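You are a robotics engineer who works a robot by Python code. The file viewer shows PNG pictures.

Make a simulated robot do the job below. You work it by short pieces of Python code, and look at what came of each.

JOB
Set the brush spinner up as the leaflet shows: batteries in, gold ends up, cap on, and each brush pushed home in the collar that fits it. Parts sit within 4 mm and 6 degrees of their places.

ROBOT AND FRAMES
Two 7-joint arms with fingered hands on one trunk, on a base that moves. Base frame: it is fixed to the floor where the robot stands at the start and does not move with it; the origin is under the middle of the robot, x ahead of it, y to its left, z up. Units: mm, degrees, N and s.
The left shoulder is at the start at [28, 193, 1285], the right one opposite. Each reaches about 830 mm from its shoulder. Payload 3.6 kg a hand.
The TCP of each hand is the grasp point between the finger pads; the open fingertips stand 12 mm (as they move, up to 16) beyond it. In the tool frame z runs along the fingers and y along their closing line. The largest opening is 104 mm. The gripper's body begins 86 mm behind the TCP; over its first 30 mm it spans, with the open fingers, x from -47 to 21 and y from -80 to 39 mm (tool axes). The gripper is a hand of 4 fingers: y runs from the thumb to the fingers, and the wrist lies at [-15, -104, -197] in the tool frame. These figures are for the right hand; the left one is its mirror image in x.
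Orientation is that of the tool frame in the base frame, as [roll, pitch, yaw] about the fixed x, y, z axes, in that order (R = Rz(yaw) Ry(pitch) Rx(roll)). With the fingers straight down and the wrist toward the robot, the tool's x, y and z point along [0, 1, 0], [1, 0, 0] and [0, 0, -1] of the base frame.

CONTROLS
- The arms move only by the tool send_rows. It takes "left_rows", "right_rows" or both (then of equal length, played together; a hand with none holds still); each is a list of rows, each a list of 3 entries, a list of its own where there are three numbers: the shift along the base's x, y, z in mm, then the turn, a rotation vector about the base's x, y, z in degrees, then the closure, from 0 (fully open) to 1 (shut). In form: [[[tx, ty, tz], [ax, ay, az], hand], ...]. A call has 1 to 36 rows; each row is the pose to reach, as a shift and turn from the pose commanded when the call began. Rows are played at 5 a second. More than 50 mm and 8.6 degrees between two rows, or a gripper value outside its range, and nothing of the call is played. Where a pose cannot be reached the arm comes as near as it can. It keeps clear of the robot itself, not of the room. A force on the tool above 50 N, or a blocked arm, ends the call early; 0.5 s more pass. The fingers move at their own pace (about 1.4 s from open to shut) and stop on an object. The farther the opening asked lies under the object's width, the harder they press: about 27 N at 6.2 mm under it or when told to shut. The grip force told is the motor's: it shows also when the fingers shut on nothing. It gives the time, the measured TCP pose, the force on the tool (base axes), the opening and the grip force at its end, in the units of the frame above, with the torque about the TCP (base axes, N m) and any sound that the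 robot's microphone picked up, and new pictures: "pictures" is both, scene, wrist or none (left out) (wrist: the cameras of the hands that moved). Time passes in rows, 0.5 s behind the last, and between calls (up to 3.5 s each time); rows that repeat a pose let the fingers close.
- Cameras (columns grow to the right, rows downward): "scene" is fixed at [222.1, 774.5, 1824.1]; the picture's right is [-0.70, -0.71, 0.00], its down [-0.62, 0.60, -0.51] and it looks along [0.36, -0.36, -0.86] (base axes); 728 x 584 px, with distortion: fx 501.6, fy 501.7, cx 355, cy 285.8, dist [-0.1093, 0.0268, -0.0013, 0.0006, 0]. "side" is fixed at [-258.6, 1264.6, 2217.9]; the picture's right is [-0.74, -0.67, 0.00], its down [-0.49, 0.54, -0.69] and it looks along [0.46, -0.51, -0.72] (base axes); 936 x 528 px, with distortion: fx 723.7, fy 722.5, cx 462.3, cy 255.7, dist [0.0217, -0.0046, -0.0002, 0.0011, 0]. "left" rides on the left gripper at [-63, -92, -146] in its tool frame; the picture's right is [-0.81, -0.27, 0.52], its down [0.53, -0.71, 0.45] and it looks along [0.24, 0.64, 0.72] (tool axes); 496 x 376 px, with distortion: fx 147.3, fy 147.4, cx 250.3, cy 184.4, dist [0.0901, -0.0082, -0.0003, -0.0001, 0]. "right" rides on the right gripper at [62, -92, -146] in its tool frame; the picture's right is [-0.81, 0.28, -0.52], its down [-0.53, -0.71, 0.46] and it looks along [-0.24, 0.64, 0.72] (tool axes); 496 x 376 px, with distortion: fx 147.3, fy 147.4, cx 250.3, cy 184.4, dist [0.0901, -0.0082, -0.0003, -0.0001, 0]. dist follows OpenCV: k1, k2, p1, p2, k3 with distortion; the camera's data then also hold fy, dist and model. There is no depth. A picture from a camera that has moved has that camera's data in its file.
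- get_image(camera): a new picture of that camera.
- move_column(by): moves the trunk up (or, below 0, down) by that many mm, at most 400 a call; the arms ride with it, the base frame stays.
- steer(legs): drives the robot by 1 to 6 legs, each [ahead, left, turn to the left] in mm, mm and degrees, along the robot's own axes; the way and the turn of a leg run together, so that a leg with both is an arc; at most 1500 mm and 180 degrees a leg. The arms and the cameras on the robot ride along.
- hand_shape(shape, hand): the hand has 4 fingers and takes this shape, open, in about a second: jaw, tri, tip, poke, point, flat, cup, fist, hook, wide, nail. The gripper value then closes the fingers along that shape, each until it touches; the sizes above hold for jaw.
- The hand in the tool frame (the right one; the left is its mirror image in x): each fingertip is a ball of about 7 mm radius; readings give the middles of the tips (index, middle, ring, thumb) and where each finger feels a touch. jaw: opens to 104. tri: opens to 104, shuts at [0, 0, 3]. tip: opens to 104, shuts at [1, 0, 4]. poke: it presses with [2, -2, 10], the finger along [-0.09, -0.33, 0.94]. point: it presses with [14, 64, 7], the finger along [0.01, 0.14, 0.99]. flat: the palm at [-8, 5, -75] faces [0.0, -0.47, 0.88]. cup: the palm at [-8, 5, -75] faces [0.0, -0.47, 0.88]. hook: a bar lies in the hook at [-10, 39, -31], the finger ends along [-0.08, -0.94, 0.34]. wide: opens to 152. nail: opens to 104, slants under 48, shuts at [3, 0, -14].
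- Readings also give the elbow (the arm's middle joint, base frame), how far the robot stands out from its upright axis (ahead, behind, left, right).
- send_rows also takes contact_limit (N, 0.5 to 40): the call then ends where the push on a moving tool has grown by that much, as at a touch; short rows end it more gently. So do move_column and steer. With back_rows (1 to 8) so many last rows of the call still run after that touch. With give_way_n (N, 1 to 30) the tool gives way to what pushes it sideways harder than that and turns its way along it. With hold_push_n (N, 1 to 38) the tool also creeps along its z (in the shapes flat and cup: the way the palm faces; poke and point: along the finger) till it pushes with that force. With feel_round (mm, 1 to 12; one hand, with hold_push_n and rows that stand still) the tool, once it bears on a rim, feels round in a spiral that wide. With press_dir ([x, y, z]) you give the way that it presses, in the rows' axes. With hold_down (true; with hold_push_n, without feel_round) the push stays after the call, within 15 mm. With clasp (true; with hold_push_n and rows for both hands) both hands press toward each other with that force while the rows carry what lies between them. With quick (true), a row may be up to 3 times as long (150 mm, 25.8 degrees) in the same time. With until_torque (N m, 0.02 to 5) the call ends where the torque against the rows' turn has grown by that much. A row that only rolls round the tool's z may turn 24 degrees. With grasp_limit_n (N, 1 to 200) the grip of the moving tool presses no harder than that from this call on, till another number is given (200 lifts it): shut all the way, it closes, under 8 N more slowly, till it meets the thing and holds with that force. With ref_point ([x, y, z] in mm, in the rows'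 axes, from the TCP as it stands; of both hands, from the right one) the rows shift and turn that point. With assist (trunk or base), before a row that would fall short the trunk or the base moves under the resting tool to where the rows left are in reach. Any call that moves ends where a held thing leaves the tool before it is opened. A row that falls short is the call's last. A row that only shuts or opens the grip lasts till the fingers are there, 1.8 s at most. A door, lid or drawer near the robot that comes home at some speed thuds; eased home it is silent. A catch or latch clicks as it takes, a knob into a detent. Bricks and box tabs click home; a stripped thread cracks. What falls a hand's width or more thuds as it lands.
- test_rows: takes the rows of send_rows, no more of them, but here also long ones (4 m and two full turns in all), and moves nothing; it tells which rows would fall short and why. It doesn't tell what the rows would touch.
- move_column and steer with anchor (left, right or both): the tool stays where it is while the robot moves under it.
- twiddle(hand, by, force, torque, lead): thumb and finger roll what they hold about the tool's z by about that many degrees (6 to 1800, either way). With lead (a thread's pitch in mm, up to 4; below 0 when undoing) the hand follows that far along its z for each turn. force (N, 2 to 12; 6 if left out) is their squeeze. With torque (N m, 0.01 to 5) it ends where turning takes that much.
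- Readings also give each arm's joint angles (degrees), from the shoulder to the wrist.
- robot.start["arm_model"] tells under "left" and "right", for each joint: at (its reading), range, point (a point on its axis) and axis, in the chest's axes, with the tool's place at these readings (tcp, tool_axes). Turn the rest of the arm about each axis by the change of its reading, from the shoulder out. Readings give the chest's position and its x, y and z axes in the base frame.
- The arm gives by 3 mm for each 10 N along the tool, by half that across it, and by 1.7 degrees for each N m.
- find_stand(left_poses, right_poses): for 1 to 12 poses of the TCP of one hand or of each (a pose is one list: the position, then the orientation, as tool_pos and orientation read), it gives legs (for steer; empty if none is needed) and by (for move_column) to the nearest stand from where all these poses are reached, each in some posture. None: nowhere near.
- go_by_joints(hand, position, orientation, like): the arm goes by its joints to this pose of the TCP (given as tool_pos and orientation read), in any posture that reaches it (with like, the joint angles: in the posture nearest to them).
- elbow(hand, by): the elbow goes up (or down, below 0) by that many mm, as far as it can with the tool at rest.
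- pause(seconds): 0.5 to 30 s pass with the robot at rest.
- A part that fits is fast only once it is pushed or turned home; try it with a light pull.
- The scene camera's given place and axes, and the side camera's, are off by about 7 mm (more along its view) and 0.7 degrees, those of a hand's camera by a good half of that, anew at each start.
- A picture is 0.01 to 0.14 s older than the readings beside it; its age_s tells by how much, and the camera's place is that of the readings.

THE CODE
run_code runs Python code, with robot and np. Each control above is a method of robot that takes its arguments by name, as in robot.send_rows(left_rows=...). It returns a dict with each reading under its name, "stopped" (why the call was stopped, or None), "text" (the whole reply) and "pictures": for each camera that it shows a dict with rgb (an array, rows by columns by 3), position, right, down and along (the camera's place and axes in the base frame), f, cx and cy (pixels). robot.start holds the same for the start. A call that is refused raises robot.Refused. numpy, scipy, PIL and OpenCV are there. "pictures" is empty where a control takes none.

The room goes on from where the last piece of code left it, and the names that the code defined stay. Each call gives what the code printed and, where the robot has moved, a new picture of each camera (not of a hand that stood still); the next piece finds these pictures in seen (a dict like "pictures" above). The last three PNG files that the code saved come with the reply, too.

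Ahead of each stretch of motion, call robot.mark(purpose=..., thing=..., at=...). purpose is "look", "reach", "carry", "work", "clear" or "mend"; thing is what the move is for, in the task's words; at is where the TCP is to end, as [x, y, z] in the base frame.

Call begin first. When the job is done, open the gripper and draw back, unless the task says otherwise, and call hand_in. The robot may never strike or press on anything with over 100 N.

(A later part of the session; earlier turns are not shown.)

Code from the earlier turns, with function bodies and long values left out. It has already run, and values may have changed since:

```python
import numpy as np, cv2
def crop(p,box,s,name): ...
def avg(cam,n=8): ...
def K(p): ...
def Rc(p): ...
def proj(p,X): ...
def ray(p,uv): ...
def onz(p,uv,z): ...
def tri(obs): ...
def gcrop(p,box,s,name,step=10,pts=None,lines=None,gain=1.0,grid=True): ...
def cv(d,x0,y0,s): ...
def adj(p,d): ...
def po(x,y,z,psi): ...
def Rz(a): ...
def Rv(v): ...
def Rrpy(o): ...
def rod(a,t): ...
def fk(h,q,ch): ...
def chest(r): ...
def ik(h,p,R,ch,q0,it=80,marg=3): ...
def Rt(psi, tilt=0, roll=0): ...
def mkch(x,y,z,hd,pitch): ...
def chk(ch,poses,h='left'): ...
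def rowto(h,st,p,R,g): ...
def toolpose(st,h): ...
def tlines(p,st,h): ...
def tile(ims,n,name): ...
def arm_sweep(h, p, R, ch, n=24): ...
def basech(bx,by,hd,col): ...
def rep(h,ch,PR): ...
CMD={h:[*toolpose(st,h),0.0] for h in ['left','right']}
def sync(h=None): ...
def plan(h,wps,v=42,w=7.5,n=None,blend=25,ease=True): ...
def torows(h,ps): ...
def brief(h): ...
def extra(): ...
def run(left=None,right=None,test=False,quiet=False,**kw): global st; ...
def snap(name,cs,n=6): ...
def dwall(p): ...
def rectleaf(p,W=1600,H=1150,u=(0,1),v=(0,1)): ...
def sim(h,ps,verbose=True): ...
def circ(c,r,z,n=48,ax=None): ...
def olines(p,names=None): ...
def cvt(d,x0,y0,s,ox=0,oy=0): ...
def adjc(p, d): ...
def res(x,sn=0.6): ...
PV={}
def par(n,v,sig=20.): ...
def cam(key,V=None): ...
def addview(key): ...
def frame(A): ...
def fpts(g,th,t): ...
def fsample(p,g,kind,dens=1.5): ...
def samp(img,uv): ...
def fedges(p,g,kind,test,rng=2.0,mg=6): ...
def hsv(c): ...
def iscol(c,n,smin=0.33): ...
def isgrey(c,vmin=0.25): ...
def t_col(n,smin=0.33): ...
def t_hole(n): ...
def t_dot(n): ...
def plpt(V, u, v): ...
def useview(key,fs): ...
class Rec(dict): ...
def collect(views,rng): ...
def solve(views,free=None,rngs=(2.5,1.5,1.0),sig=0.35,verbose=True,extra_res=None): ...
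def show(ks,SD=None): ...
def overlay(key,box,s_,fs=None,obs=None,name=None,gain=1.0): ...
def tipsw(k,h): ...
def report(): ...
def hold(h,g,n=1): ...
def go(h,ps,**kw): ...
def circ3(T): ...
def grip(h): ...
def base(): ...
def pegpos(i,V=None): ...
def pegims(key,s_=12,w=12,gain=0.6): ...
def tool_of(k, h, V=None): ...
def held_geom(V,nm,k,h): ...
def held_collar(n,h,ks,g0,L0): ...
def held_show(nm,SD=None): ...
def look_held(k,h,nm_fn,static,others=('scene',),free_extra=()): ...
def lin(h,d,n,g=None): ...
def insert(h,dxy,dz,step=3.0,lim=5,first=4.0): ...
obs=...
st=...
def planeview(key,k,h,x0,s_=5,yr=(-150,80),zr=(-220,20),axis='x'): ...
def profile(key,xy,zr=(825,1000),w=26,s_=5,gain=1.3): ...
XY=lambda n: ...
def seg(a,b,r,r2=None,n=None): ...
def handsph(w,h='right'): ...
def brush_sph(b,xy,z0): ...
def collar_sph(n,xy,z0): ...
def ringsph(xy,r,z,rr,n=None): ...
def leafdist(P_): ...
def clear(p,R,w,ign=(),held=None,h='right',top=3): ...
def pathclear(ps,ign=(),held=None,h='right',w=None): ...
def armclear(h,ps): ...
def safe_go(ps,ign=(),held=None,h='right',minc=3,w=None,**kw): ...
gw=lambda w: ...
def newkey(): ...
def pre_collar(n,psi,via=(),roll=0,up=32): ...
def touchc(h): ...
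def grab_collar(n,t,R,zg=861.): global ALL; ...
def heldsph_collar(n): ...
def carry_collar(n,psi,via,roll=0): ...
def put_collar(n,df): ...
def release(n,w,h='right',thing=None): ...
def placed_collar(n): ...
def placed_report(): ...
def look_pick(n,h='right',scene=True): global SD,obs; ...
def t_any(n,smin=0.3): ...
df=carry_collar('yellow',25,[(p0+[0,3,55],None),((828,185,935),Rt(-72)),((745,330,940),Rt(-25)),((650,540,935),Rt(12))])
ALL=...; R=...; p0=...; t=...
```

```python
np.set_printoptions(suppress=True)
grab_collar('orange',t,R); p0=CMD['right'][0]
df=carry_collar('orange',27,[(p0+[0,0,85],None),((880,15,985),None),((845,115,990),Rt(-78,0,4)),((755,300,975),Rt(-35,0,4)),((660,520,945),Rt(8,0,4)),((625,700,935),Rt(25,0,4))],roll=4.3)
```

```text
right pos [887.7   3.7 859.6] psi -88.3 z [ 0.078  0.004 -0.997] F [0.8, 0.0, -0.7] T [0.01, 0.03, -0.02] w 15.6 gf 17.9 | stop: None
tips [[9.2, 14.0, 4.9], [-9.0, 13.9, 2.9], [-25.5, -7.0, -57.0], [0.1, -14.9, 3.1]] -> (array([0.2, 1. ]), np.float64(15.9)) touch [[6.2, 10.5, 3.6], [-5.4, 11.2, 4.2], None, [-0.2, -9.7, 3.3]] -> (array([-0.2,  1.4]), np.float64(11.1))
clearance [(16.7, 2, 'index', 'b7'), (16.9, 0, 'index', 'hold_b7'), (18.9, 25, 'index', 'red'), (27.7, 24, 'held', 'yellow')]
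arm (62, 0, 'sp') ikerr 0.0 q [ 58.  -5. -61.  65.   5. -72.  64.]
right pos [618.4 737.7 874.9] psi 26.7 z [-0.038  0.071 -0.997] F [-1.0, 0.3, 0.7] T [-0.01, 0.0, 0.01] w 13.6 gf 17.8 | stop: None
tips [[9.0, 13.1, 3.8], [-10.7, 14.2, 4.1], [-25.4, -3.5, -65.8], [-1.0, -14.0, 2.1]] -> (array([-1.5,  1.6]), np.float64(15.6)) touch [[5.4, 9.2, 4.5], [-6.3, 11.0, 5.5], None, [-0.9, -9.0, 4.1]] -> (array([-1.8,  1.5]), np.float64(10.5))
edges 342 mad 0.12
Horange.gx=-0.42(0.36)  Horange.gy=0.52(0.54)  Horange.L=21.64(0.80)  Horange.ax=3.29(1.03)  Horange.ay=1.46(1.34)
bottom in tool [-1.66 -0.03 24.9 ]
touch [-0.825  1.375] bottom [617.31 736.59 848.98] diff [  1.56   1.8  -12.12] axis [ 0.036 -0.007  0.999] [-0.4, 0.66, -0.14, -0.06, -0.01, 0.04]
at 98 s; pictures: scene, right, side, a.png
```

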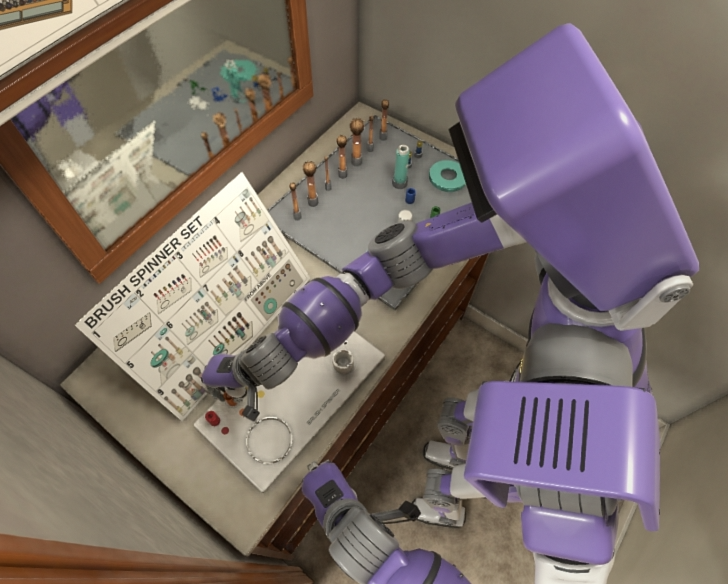

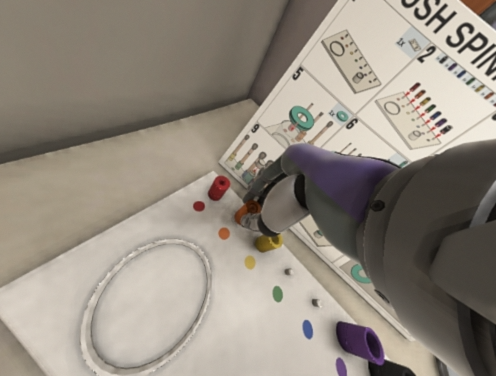

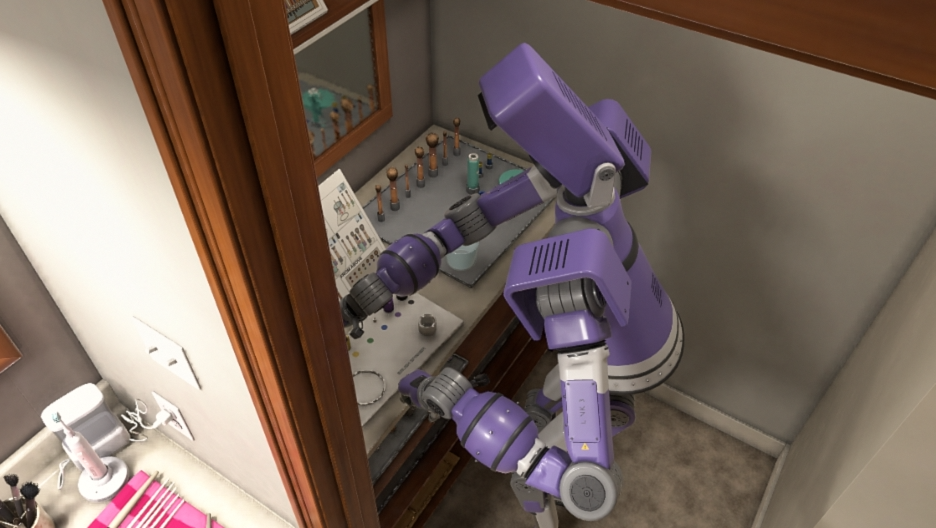

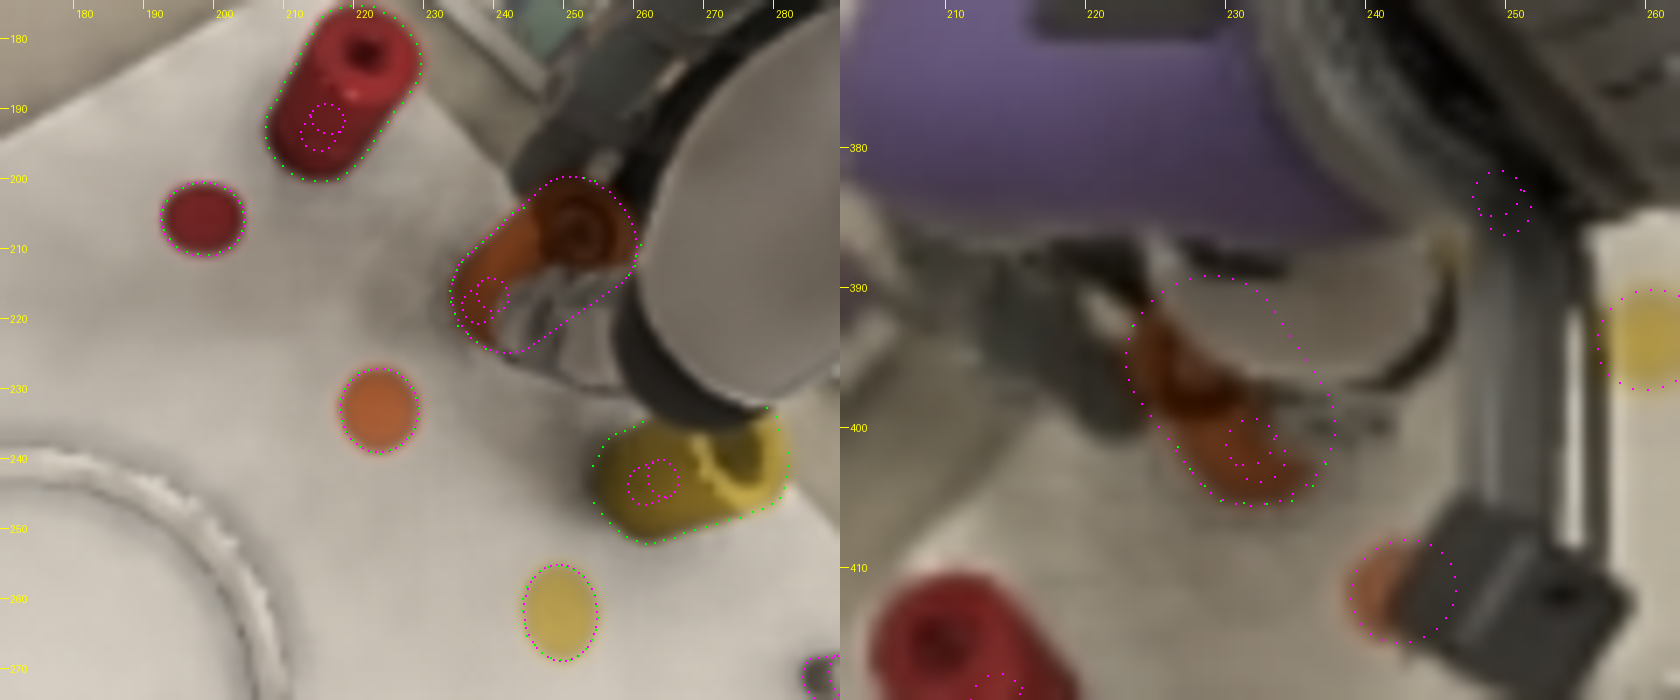

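```python
if put_collar('orange',df):
    p0=release('orange',2*PV['orange.r']+13); ALL+=[placed_collar('orange')]
    ps=pre_collar('blue',-78,via=[(p0+[0,0,55],CMD['right'][1]),((660,500,945),Rt(5)),((735,270,945),Rt(-45)),((727,130,935),Rt(-75)),((726,92,920),None)])
    safe_go(ps,ign=('orange',))
    k,t,R=look_pick('blue'); overlay((k,'right'),(150,130,330,290),6,obs=obs,name='a.png')
    print([clear(np.r_[XY('blue'),z],R,37,ign=('blue',)) for z in(861,880)])
```

```text
right pos [619.4 740.3 862.1] psi 26.7 z [-0.038  0.071 -0.997] F [0.1, 0.6, 0.7] T [0.03, 0.0, 0.0] w 13.6 gf 17.6 | stop: stopped in row 6 (right hand): the force on the tool changed by as much as was asked; the commanded pose now lies on the row's line, as far along as the tool got
   {'stopped in row 6 (right hand)': "the force on the tool changed by as much as was asked; the commanded pose now lies on the row's line, as far along as the tool got"}
went down 12.8
tips [[8.0, 12.4, 3.9], [-10.7, 14.2, 4.1], [-25.4, -3.5, -65.8], [-0.2, -14.5, 3.1]] -> (array([-2.5,  0.9]), np.float64(15.6)) touch [[5.6, 9.4, 3.6], [-5.4, 11.2, 6.8], None, [-0.8, -9.8, 2.7]] -> (array([-1.4,  1.1]), np.float64(10.9))
seated 12.8 of 12.1
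clearance [(15.7, 19, 'index', 'sp'), (17.7, 0, 'index', 'red'), (40.0, 2, 'thumb', 'yellow'), (47.9, 13, 'thumb', 'bowl')]
arm (111, 20, 'wall') ikerr 0.0 q [ 40.  78. -55. 105.  46. -95. 139.]
right pos [725.7  90.4 894.1] psi -78.1 z [ 0.001  0.004 -1.   ] F [0.5, 0.7, 0.6] T [-0.01, -0.01, 0.0] w 36.8 gf 0.1 | stop: None
edges 8503 mad 0.13
s22 tool(cam) [724.01  89.7  893.29] obj [726.01  91.1 ] in tool [ 2.25 -0.95 -0.  ] edges on it 40
red off peg [-0.34  0.25] dz 0.79 (0.25) | orange off peg [-0.06  0.24] dz -0.08 (1.86) | yellow off peg [0.08 0.46] dz 0.51 (1.06) | purple off peg [-0.19  0.27] dz 1.06 (0.31) | black off peg [ 0.08 -0.4 ] dz 1.04 (0.43) | 
[[(12.4, 'index', 'table'), (12.4, 'middle', 'table'), (13.6, 'thumb', 'table')], [(16.5, 'index', 'sp'), (21.9, 'palm', 'sp'), (28.2, 'thumb', 'cap')]]
at 106 s; pictures: scene, right, side, a.png
```

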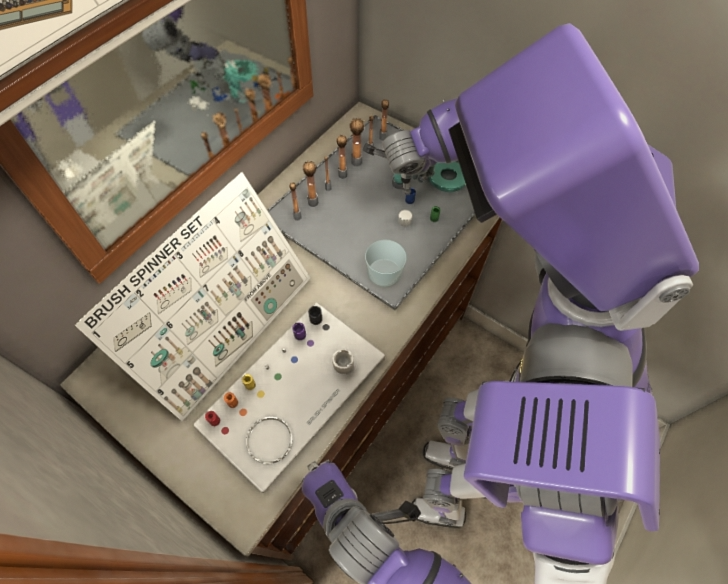

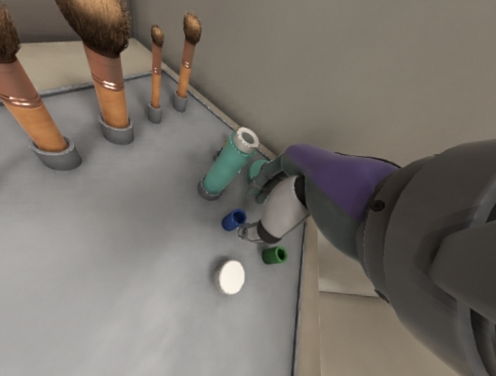

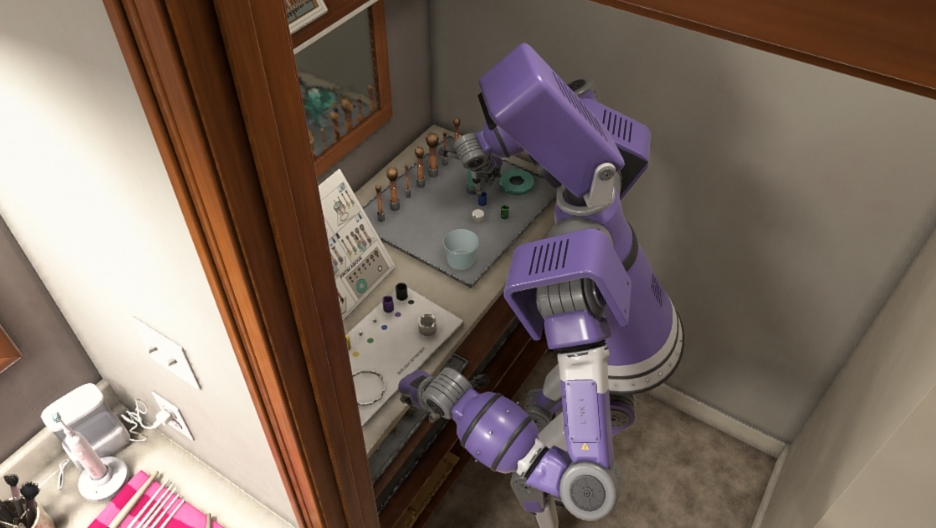

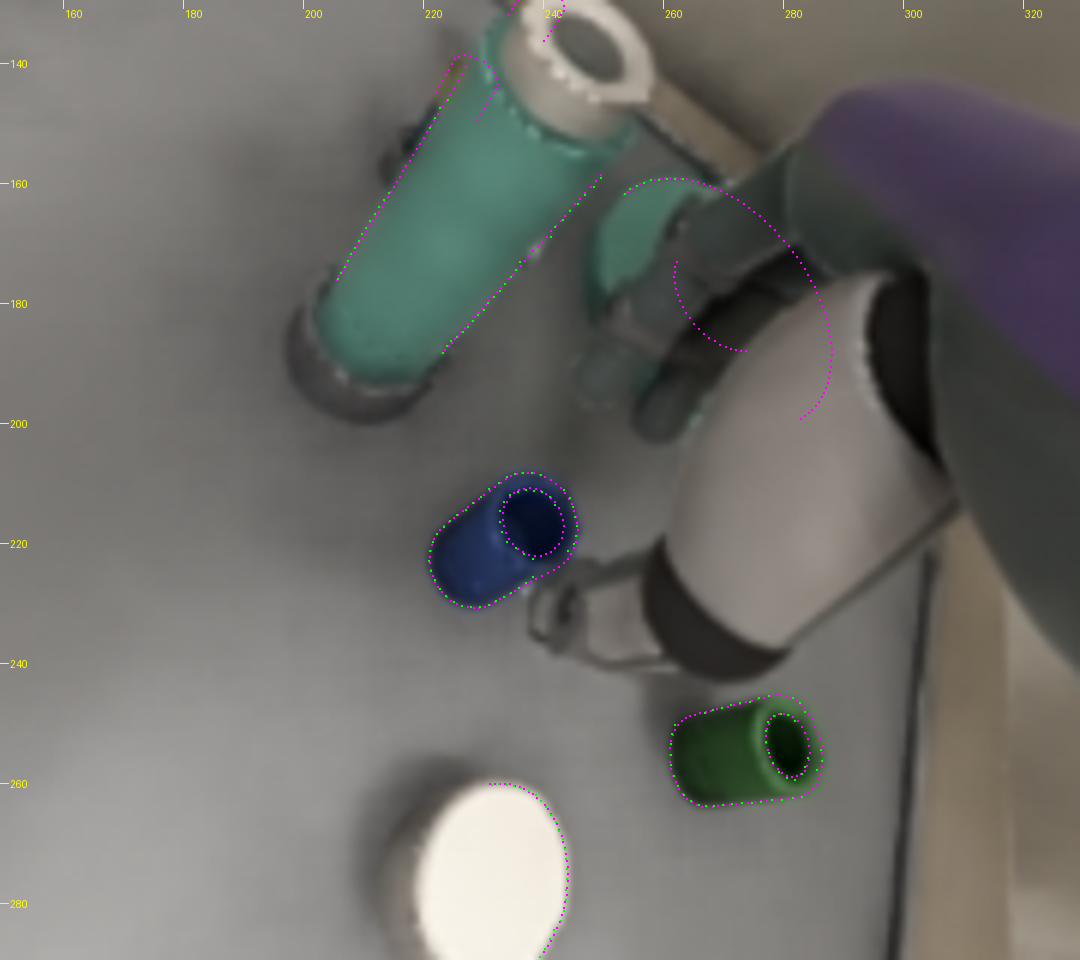

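```python
print(st['right_elbow'],st['right_joint angles'])
grab_collar('blue',t,R); p0=CMD['right'][0]
df=carry_collar('blue',20,[(p0+[0,2,55],None),((728,160,935),Rt(-70)),((735,280,945),Rt(-35)),((660,500,935),Rt(10))])
print(st['right_elbow'],st['right_joint angles'])
```

```text
[522.0, -16.8, 1207.1] [35.7, 77.0, -49.1, 105.5, 44.8, -95.7, 138.6]
right pos [726.9  91.6 862. ] psi -78.1 z [ 0.001  0.004 -1.   ] F [0.2, -0.4, -0.3] T [-0.02, 0.0, 0.02] w 17.7 gf 18.0 | stop: None
tips [[8.9, 13.1, 3.8], [-8.5, 14.8, 2.8], [-24.9, -7.5, -56.4], [0.3, -17.2, 2.4]] -> (array([-1.2, -0.4]), np.float64(16.9)) touch [[6.5, 9.0, 3.7], [-8.1, 9.9, 2.9], None, [-2.2, -11.3, 2.5]] -> (array([-1.4,  0.4]), np.float64(11.7))
clearance [(13.7, 2, 'index', 'sp'), (23.1, 16, 'held', 'purple'), (35.1, 14, 'held', 'black'), (46.9, 9, 'held', 'bowl')]
arm (114, 1, 'wall') ikerr 0.0 q [ 62.  22. -76.  98.  15. -85.  82.]
right pos [629.5 589.2 877.7] psi 20.2 z [ 0.003 -0.003 -1.   ] F [0.9, -0.4, 0.0] T [0.04, 0.01, 0.0] w 15.4 gf 18.0 | stop: None
tips [[8.8, 13.2, 4.1], [-8.5, 14.8, 2.8], [-24.4, -4.6, -64.4], [-0.5, -14.9, 3.4]] -> (array([-1.1,  0.9]), np.float64(15.8)) touch [[6.2, 9.3, 4.4], [-7.4, 11.3, 3.5], None, [-2.0, -11.2, 3.1]] -> (array([-2. ,  0.7]), np.float64(11.9))
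edges 498 mad 0.12
Hblue.gx=-1.50(0.44)  Hblue.gy=-0.14(0.57)  Hblue.L=24.04(0.81)  Hblue.ax=-0.17(1.21)  Hblue.ay=0.75(1.46)
bottom in tool [-1.43 -0.45 27.34]
touch [-1.425  0.4  ] bottom [630.81 586.9  850.63] diff [  1.67   2.58 -13.92] axis [0.013 0.003 1.   ] [-0.51, 0.97, 0.71, -0.07, -0.04, -0.07]
[569.6, 250.0, 1089.0] [62.4, 22.0, -77.3, 98.3, 15.0, -85.4, 82.6]
at 113 s; pictures: scene, right, side, a.png
```

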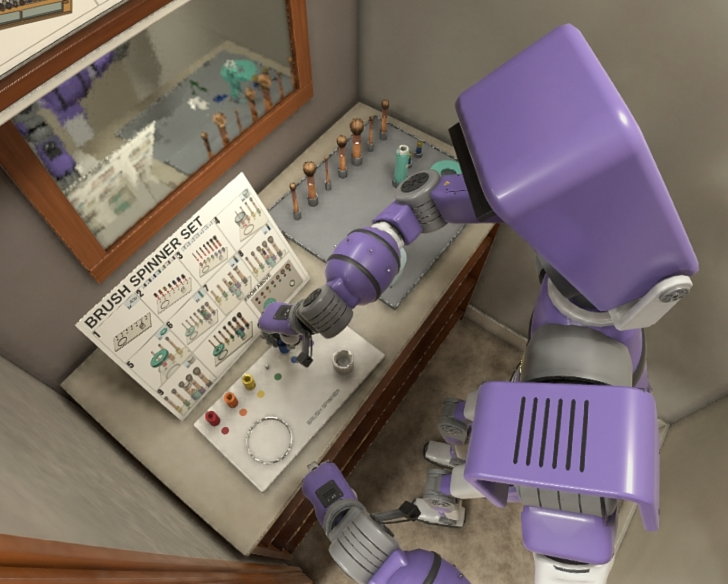

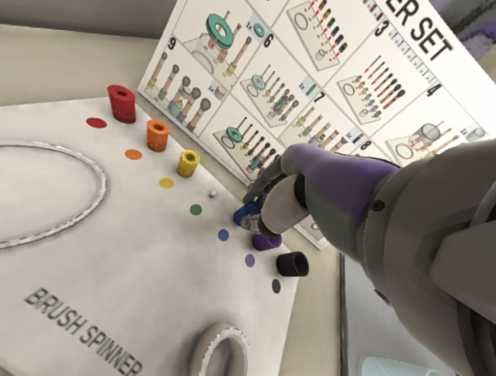

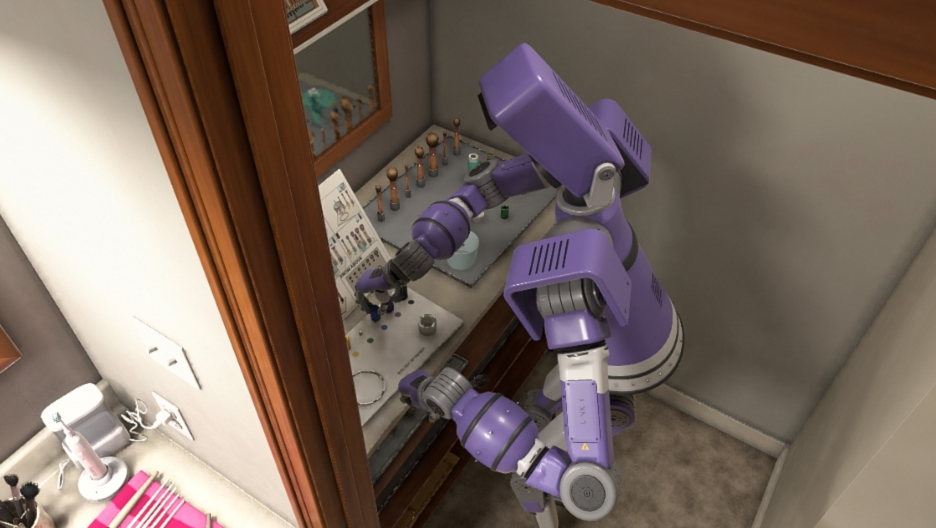

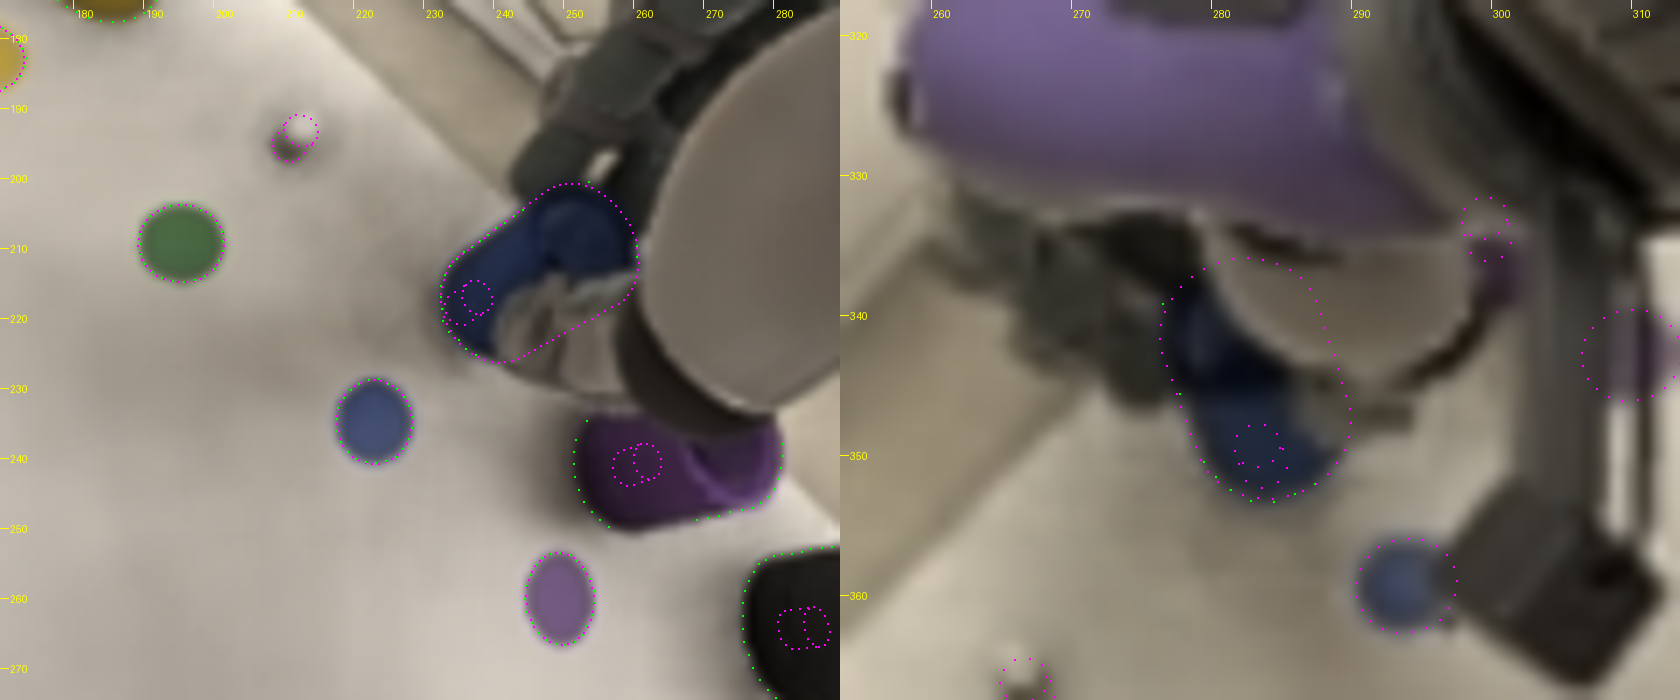

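```python
if put_collar('blue',df):
    p0=release('blue',2*PV['blue.r']+13); ALL+=[placed_collar('blue')]
    ps=pre_collar('green',-20,via=[(p0+[0,0,55],CMD['right'][1]),((700,380,940),Rt(5)),((690,200,935),Rt(-15)),((646,96,915),None)])
    safe_go(ps,ign=('blue',))
    k,t,R=look_pick('green'); overlay((k,'right'),(150,130,330,290),6,obs=obs,name='a.png')
    print(st['right_elbow'],st['right_joint angles'])
```

```text
right pos [633.3 591.8 865. ] psi 20.2 z [ 0.004 -0.002 -1.   ] F [-1.4, 0.0, 0.6] T [-0.03, 0.02, -0.01] w 15.5 gf 18.2 | stop: stopped in row 6 (right hand): the force on the tool changed by as much as was asked; the commanded pose now lies on the row's line, as far along as the tool got
   {'stopped in row 6 (right hand)': "the force on the tool changed by as much as was asked; the commanded pose now lies on the row's line, as far along as the tool got"}
went down 12.7
tips [[8.8, 13.2, 4.1], [-8.5, 14.8, 2.8], [-24.4, -4.6, -64.4], [-0.5, -15.8, 2.9]] -> (array([-1.1,  0.4]), np.float64(16.2)) touch [[6.0, 8.9, 4.6], [-8.0, 11.1, 3.1], None, [-1.5, -11.1, 2.9]] -> (array([-2.5,  0.7]), np.float64(11.8))
seated 12.7 of 13.9
clearance [(19.2, 16, 'middle', 'green'), (21.4, 0, 'index', 'table'), (22.6, 10, 'thumb', 'bowl'), (34.4, 1, 'thumb', 'purple')]
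arm (81, 14, 'wall') ikerr 0.0 q [ 35. 101. -79. 130.   8. -57. 128.]
right pos [643.2  90.7 892.9] psi -20.0 z [-0.002  0.004 -1.   ] F [-0.6, -0.1, -0.3] T [0.02, 0.0, 0.01] w 35.8 gf 0.0 | stop: None
edges 9442 mad 0.13
s24 tool(cam) [642.04  89.8  892.54] obj [643.94  90.65] in tool [1.45 1.5  0.  ] edges on it 32
red off peg [-0.37  0.24] dz 0.90 (0.23) | orange off peg [-0.16  0.26] dz 0.86 (0.51) | yellow off peg [-0.02  0.5 ] dz 0.85 (0.45) | blue off peg [ 0.34 -0.02] dz 0.12 (1.44) | purple off peg [-0.2   0.26] dz 0.98 (0.30) | black off peg [ 0.08 -0.4 ] dz 0.99 (0.39) | 
[478.4, -59.1, 1319.1] [35.5, 101.3, -79.5, 130.3, 7.7, -56.2, 128.4]
at 120 s; pictures: scene, right, side, a.png
```

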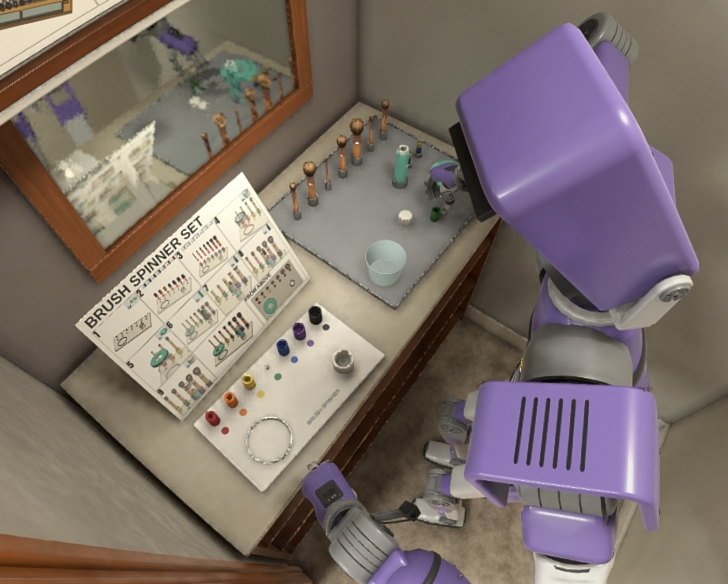

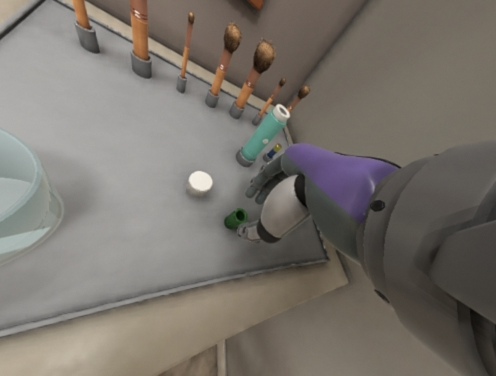

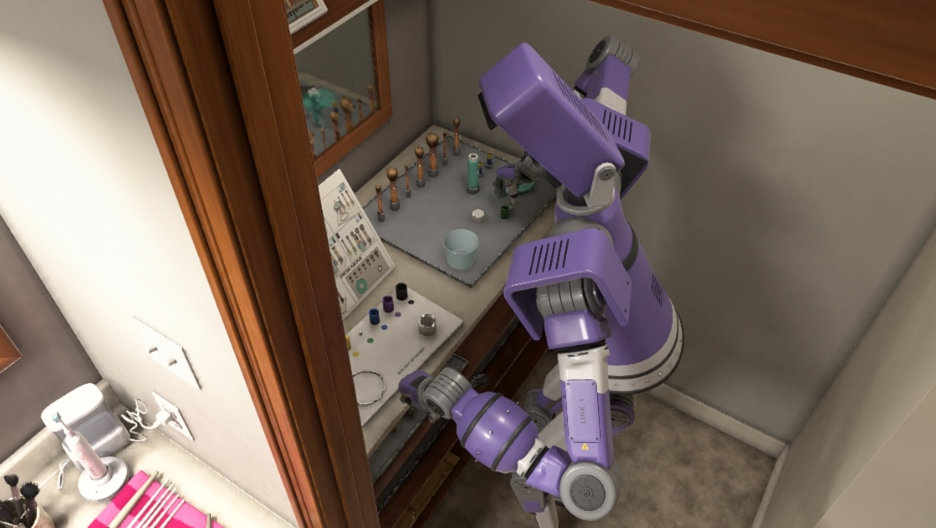

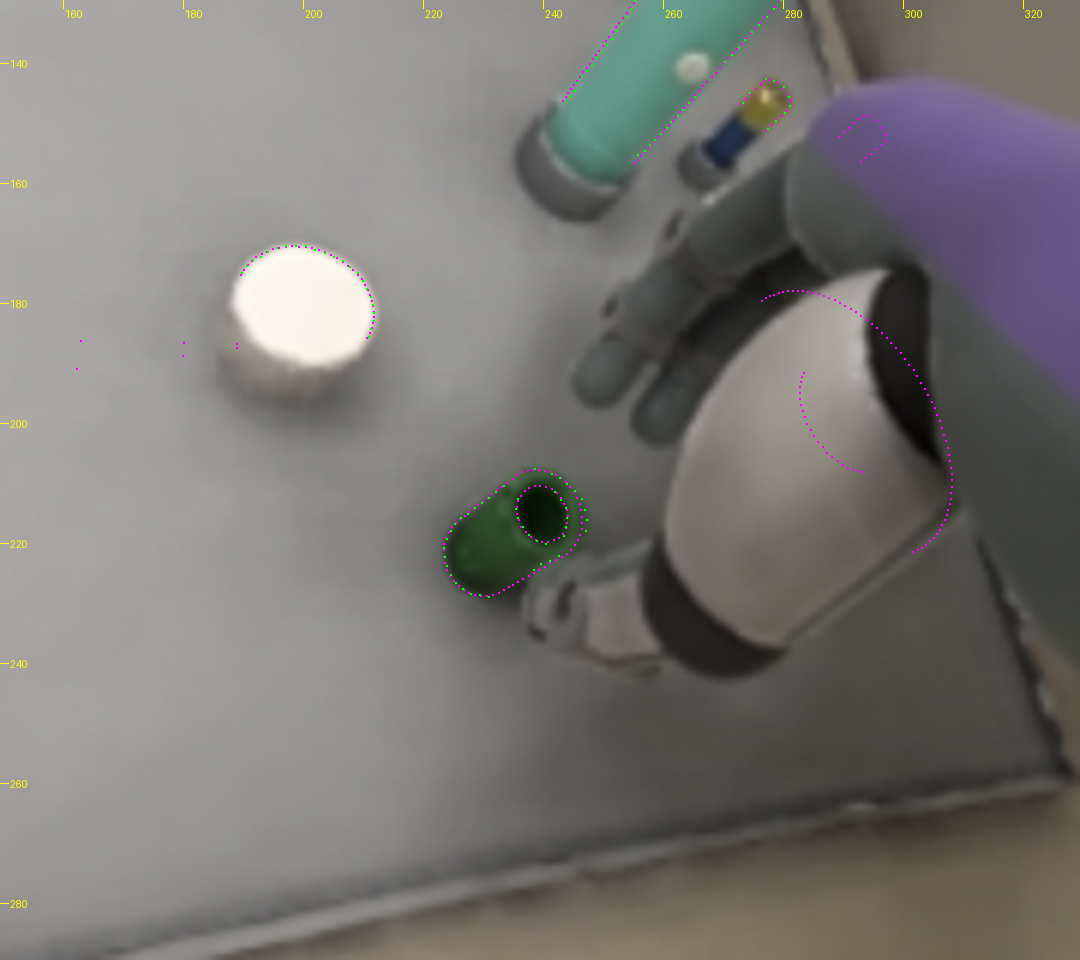

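```python
grab_collar('green',t,R); p0=CMD['right'][0]
df=carry_collar('green',15,[(p0+[3,3,55],None),((700,200,935),Rt(-12)),((705,380,940),Rt(5)),((640,580,935),Rt(15))])
print(st['right_elbow'],st['right_joint angles'])
```

```text
right pos [644.3  91.5 861.7] psi -20.0 z [-0.002  0.004 -1.   ] F [-0.2, 0.1, -1.2] T [-0.04, 0.02, 0.02] w 15.8 gf 17.7 | stop: None
tips [[9.6, 12.3, 4.7], [-9.6, 14.8, 3.1], [-25.4, -7.5, -60.8], [0.0, -14.4, 2.8]] -> (array([-1.6,  1.3]), np.float64(15.7)) touch [[6.7, 7.1, 3.3], [-8.2, 11.0, 2.6], None, [-0.7, -9.2, 1.4]] -> (array([-2.7,  1.5]), np.float64(10.9))
clearance [(18.4, 0, 'index', 'table'), (20.5, 17, 'index', 'yellow'), (25.4, 15, 'held', 'blue'), (28.6, 7, 'thumb', 'bowl')]
arm (80, 1, 'wall') ikerr 0.0 q [ 62.  10. -75.  86.  12. -88.  84.]
right pos [625.4 640.6 877.8] psi 15.0 z [-0.001 -0.002 -1.   ] F [-0.1, -0.4, 0.3] T [0.01, 0.02, 0.01] w 14.9 gf 17.6 | stop: None
tips [[9.6, 12.3, 4.7], [-7.8, 14.3, 4.1], [-24.9, -3.4, -65.9], [0.8, -13.9, 2.2]] -> (array([-0.5,  1.1]), np.float64(15.1)) touch [[6.8, 8.4, 4.3], [-7.4, 11.0, 2.8], None, [-1.0, -9.0, 2.8]] -> (array([-1.7,  1.8]), np.float64(10.8))
edges 495 mad 0.12
Hgreen.gx=-1.61(0.47)  Hgreen.gy=0.73(0.62)  Hgreen.L=23.80(0.86)  Hgreen.ax=-0.62(1.35)  Hgreen.ay=0.93(1.54)
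bottom in tool [-1.35  0.34 27.1 ]
touch [-1.625  1.425] bottom [626.02 639.13 849.47] diff [  2.05   0.06 -12.93] axis [ 0.019 -0.006  1.   ] [0.33, -0.12, 0.78, 0.05, 0.0, 0.04]
[550.5, 311.3, 1090.3] [63.6, 10.5, -76.3, 85.5, 13.6, -87.5, 85.0]
at 127 s; pictures: scene, right, side, a.png
```

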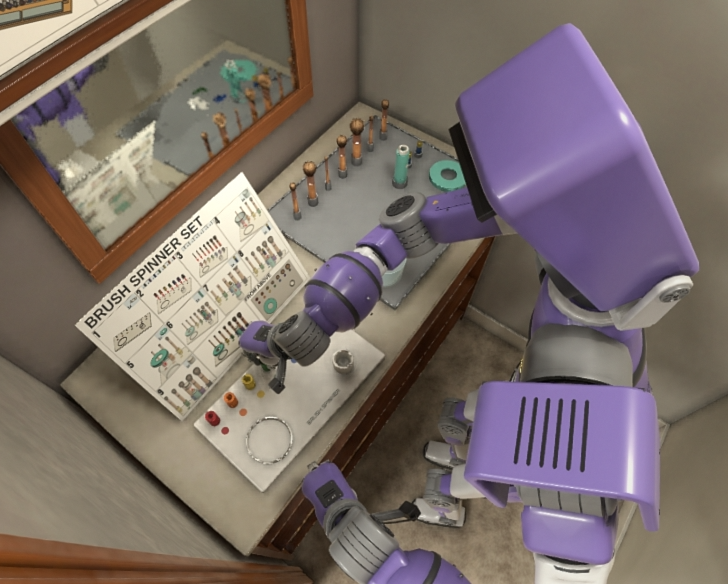

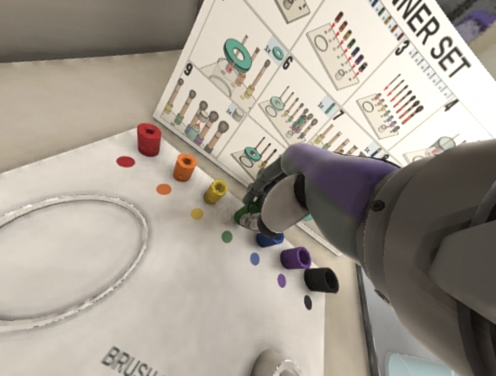

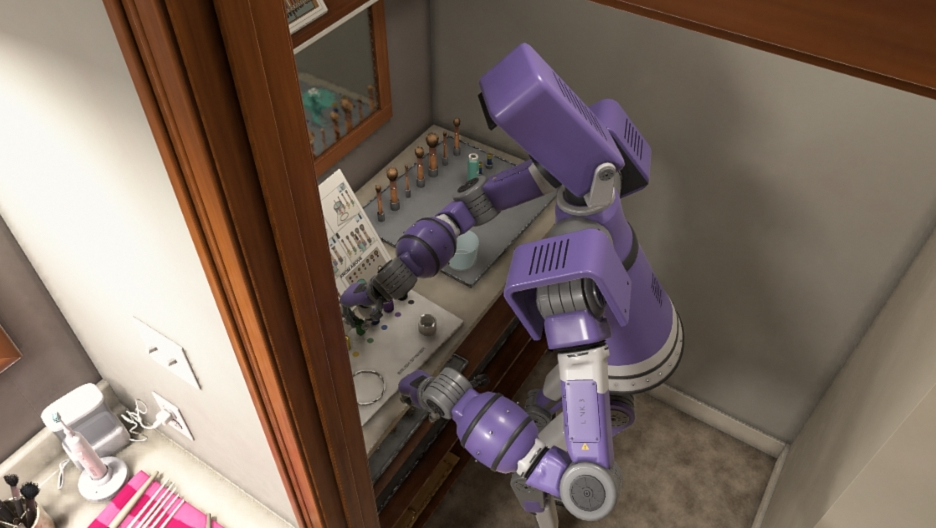

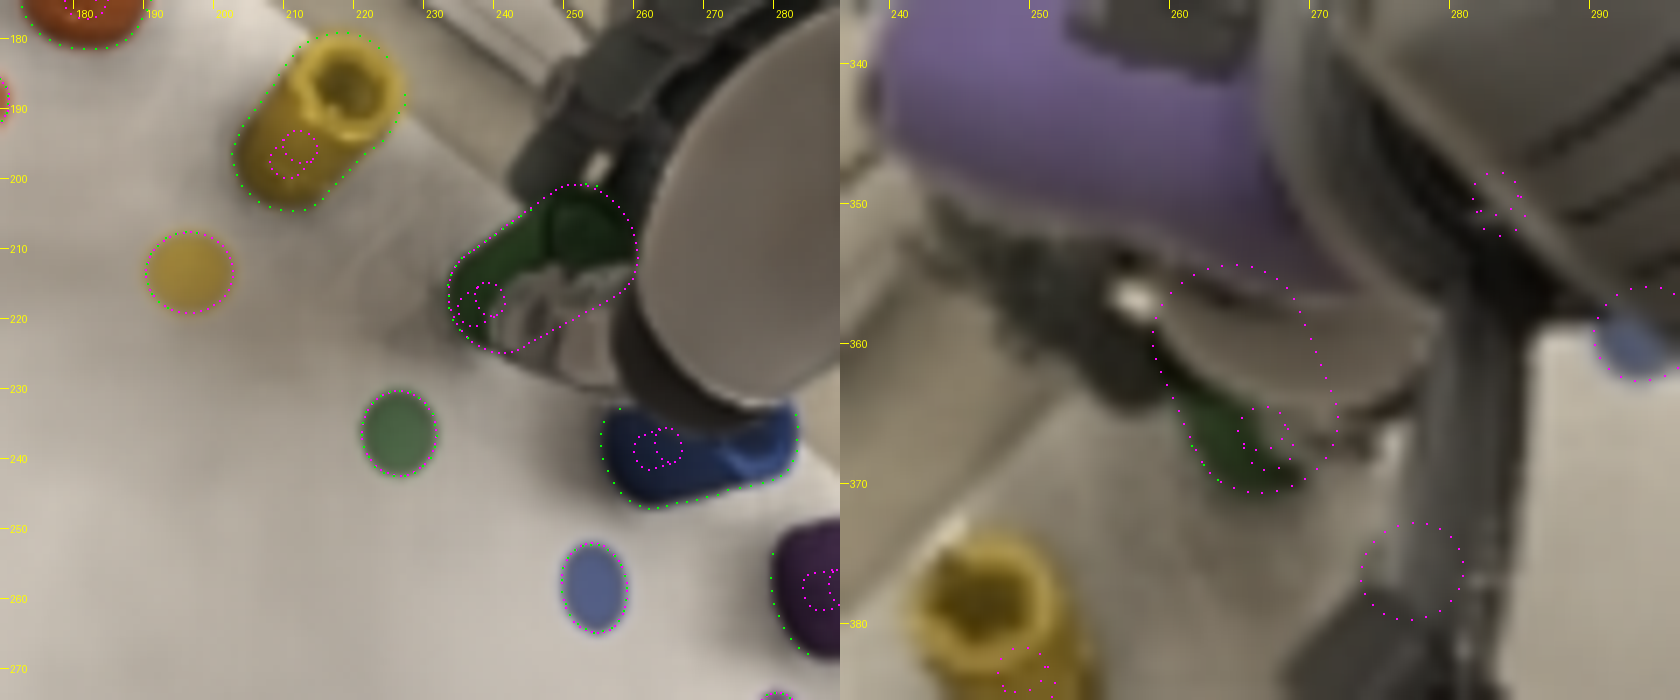

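```python
if put_collar('green',df):
    p0=release('green',2*PV['green.r']+13); ALL+=[placed_collar('green')]
    R=Rt(5); G=np.r_[XY('b3'),930.]-R@[1,0,0]
    robot.mark(purpose='reach',thing='thinnest brush (for the red collar)',at=[float(x) for x in G])
    ps=plan('right',[(p0+[0,0,55],None,None),((700,430,965),Rt(10),None),((850,245,1000),R,0.6),(G+[0,0,65],R,0.6),(G+[0,0,45],R,0.6)])
    safe_go(ps,ign=('green',))
    print(clear(CMD['right'][0],R,104))
    st=robot.hand_shape(shape='tip',hand='right'); CMD['right'][2]=0.0; brief('right'); print(st['right_fingertips'],st['right_elbow'])
    k,t,R=look_pick('b3'); overlay((k,'right'),(150,130,330,290),6,obs=obs,name='a.png')
    report()
```

```text
right pos [628.  641.  864.2] psi 15.0 z [-0.002 -0.    -1.   ] F [-0.1, 0.8, 1.5] T [0.01, 0.0, 0.01] w 15.5 gf 17.6 | stop: stopped in row 6 (right hand): the force on the tool changed by as much as was asked; the commanded pose now lies on the row's line, as far along as the tool got
   {'stopped in row 6 (right hand)': "the force on the tool changed by as much as was asked; the commanded pose now lies on the row's line, as far along as the tool got"}
went down 13.6
tips [[9.2, 11.8, 2.8], [-8.3, 13.9, 3.5], [-24.9, -3.4, -65.9], [0.7, -14.1, 2.9]] -> (array([-1. ,  0.8]), np.float64(15.0)) touch [[6.5, 8.5, 3.2], [-8.2, 9.9, 3.0], None, [-1.4, -9.8, 3.6]] -> (array([-1.6,  1.1]), np.float64(11.0))
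seated 13.6 of 12.9
clearance [(17.4, 13, 'index', 'b2'), (21.4, 0, 'index', 'table'), (24.0, 0, 'index', 'yellow'), (26.5, 16, 'thumb', 'b3')]
arm (126, 0, 'bowl') ikerr 0.0 q [ 62.  70. -55.  85.  52. -55.  45.]
right pos [900.8 211.6 973.3] psi 5.0 z [-0.003 -0.002 -1.   ] F [-0.9, 0.8, 0.2] T [0.0, -0.03, -0.02] w 41.4 gf 0.1 | stop: None
[(44.5, 'ring', 'b4'), (53.3, 'thumb', 'b3'), (53.7, 'index', 'b3')]
right pos [900.6 211.6 973.4] psi 4.9 z [-0.001 -0.004 -1.   ] F [0.6, 0.3, 0.5] T [-0.01, 0.03, -0.01] w 97.2 gf 0.0 | stop: None
[[1.5, 57.6, 3.1], [-9.7, -3.2, -44.8], [-25.2, -7.2, -56.0], [0.0, -59.0, 2.1]] [563.2, 24.2, 1209.6]
edges 10286 mad 0.13
s26 tool(cam) [899.59 211.36 972.39] obj [900.99 212.59] in tool [ 1.1   1.5  -0.01] edges on it 12
red off peg [-0.37  0.26] dz 0.93 (0.22) | orange off peg [-0.15  0.27] dz 0.77 (0.45) | yellow off peg [0.   0.47] dz 0.78 (0.42) | green off peg [ 0.26 -0.42] dz -0.30 (1.41) | blue off peg [0.4  0.03] dz 0.18 (0.95) | purple off peg [-0.2   0.27] dz 0.95 (0.29) | black off peg [ 0.03 -0.36] dz 1.07 (0.35) | 
scene.0=-2.70(2.25)  scene.1=-1.17(2.07)  scene.2=3.30(1.51)  scene.3=-0.08(0.10)  scene.4=-0.03(0.11)  scene.5=0.09(0.06)
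side.0=3.84(3.32)  side.1=0.01(3.01)  side.2=4.57(2.13)  side.3=0.15(0.09)  side.4=-0.08(0.10)  side.5=-0.50(0.08)
left.0=0.55(0.88)  left.1=-2.62(0.80)  left.2=7.62(1.20)  left.3=-0.02(0.05)  left.4=-0.01(0.06)  left.5=0.01(0.04)
right.0=0.34(0.86)  right.1=1.26(0.77)  right.2=-8.18(1.19)  right.3=0.07(0.04)  right.4=0.24(0.04)  right.5=0.13(0.03)
zt=833.43(1.63)  hc=34.18(0.12)  zp=836.35(1.63)  pl.x=598.10(0.31)  pl.y=636.53(0.28)  pl.a=5.15(0.04)  pl.d=49.86(0.05)  dot.r=7.63(0.02)
red.x=981.72(0.43)  red.y=-25.34(0.39)  red.r=10.71(0.05)  red.ri=3.67(0.19)  b3.x=900.99(0.39)  b3.y=212.59(0.32)  b3.r=3.53(0.10)
orange.x=887.19(0.30)  orange.y=2.03(0.30)  orange.r=10.87(0.06)  orange.ri=4.66(0.07)  b6.x=923.94(0.34)  b6.y=34.36(0.31)  b6.r=4.47(0.07)
yellow.x=846.46(0.30)  yellow.y=111.36(0.30)  yellow.r=10.98(0.07)  yellow.ri=5.56(0.20)  b1.x=886.26(0.40)  b1.y=331.33(0.33)  b1.r=5.35(0.08)
green.x=643.95(0.25)  green.y=90.68(0.23)  green.r=10.73(0.07)  green.ri=6.74(0.12)  b7.x=931.53(0.40)  b7.y=-24.59(0.56)  b7.r=6.45(0.10)
blue.x=726.00(0.24)  blue.y=91.13(0.24)  blue.r=11.77(0.05)  blue.ri=7.99(0.08)  b4.x=908.78(0.35)  b4.y=153.26(0.31)  b4.r=7.90(0.05)
purple.x=809.14(0.31)  purple.y=249.69(0.29)  purple.r=12.87(0.06)  purple.ri=9.32(0.23)  b2.x=893.97(0.43)  b2.y=271.72(0.32)  b2.r=8.92(0.09)
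black.x=832.11(0.30)  black.y=161.94(0.29)  black.r=14.07(0.05)  black.ri=11.00  b5.x=916.36(0.35)  b5.y=94.13(0.34)  b5.r=10.40(0.09)
ring.x=709.02(0.28)  ring.y=-40.36(0.28)  ring.r=50.12(0.13)  ring.h=13.21(0.23)  ring.ri=21.45(0.19)
cap.x=690.32(0.25)  cap.y=149.21(0.24)  cap.r=15.87(0.10)  cap.h=23.70(0.21)
sp.x=783.83(0.26)  sp.y=67.22(0.26)  sp.r=15.74(0.05)
bowl.x=670.73(0.27)  bowl.y=281.67(0.27)  bowl.r=45.76(0.12)  bowl.r0=34.18(0.17)  bowl.h=69.35(0.22)  bowl2.x=620.26(0.30)  bowl2.y=295.03(0.29)
bat1.x=818.75(0.31)  bat1.y=-44.81(0.31)  bat2.x=812.82(0.36)  bat2.y=4.88(0.30)  bat.r=6.82(0.05)  bat.h=47.62(0.30)
at 144 s; pictures: scene, right, side, a.png
```

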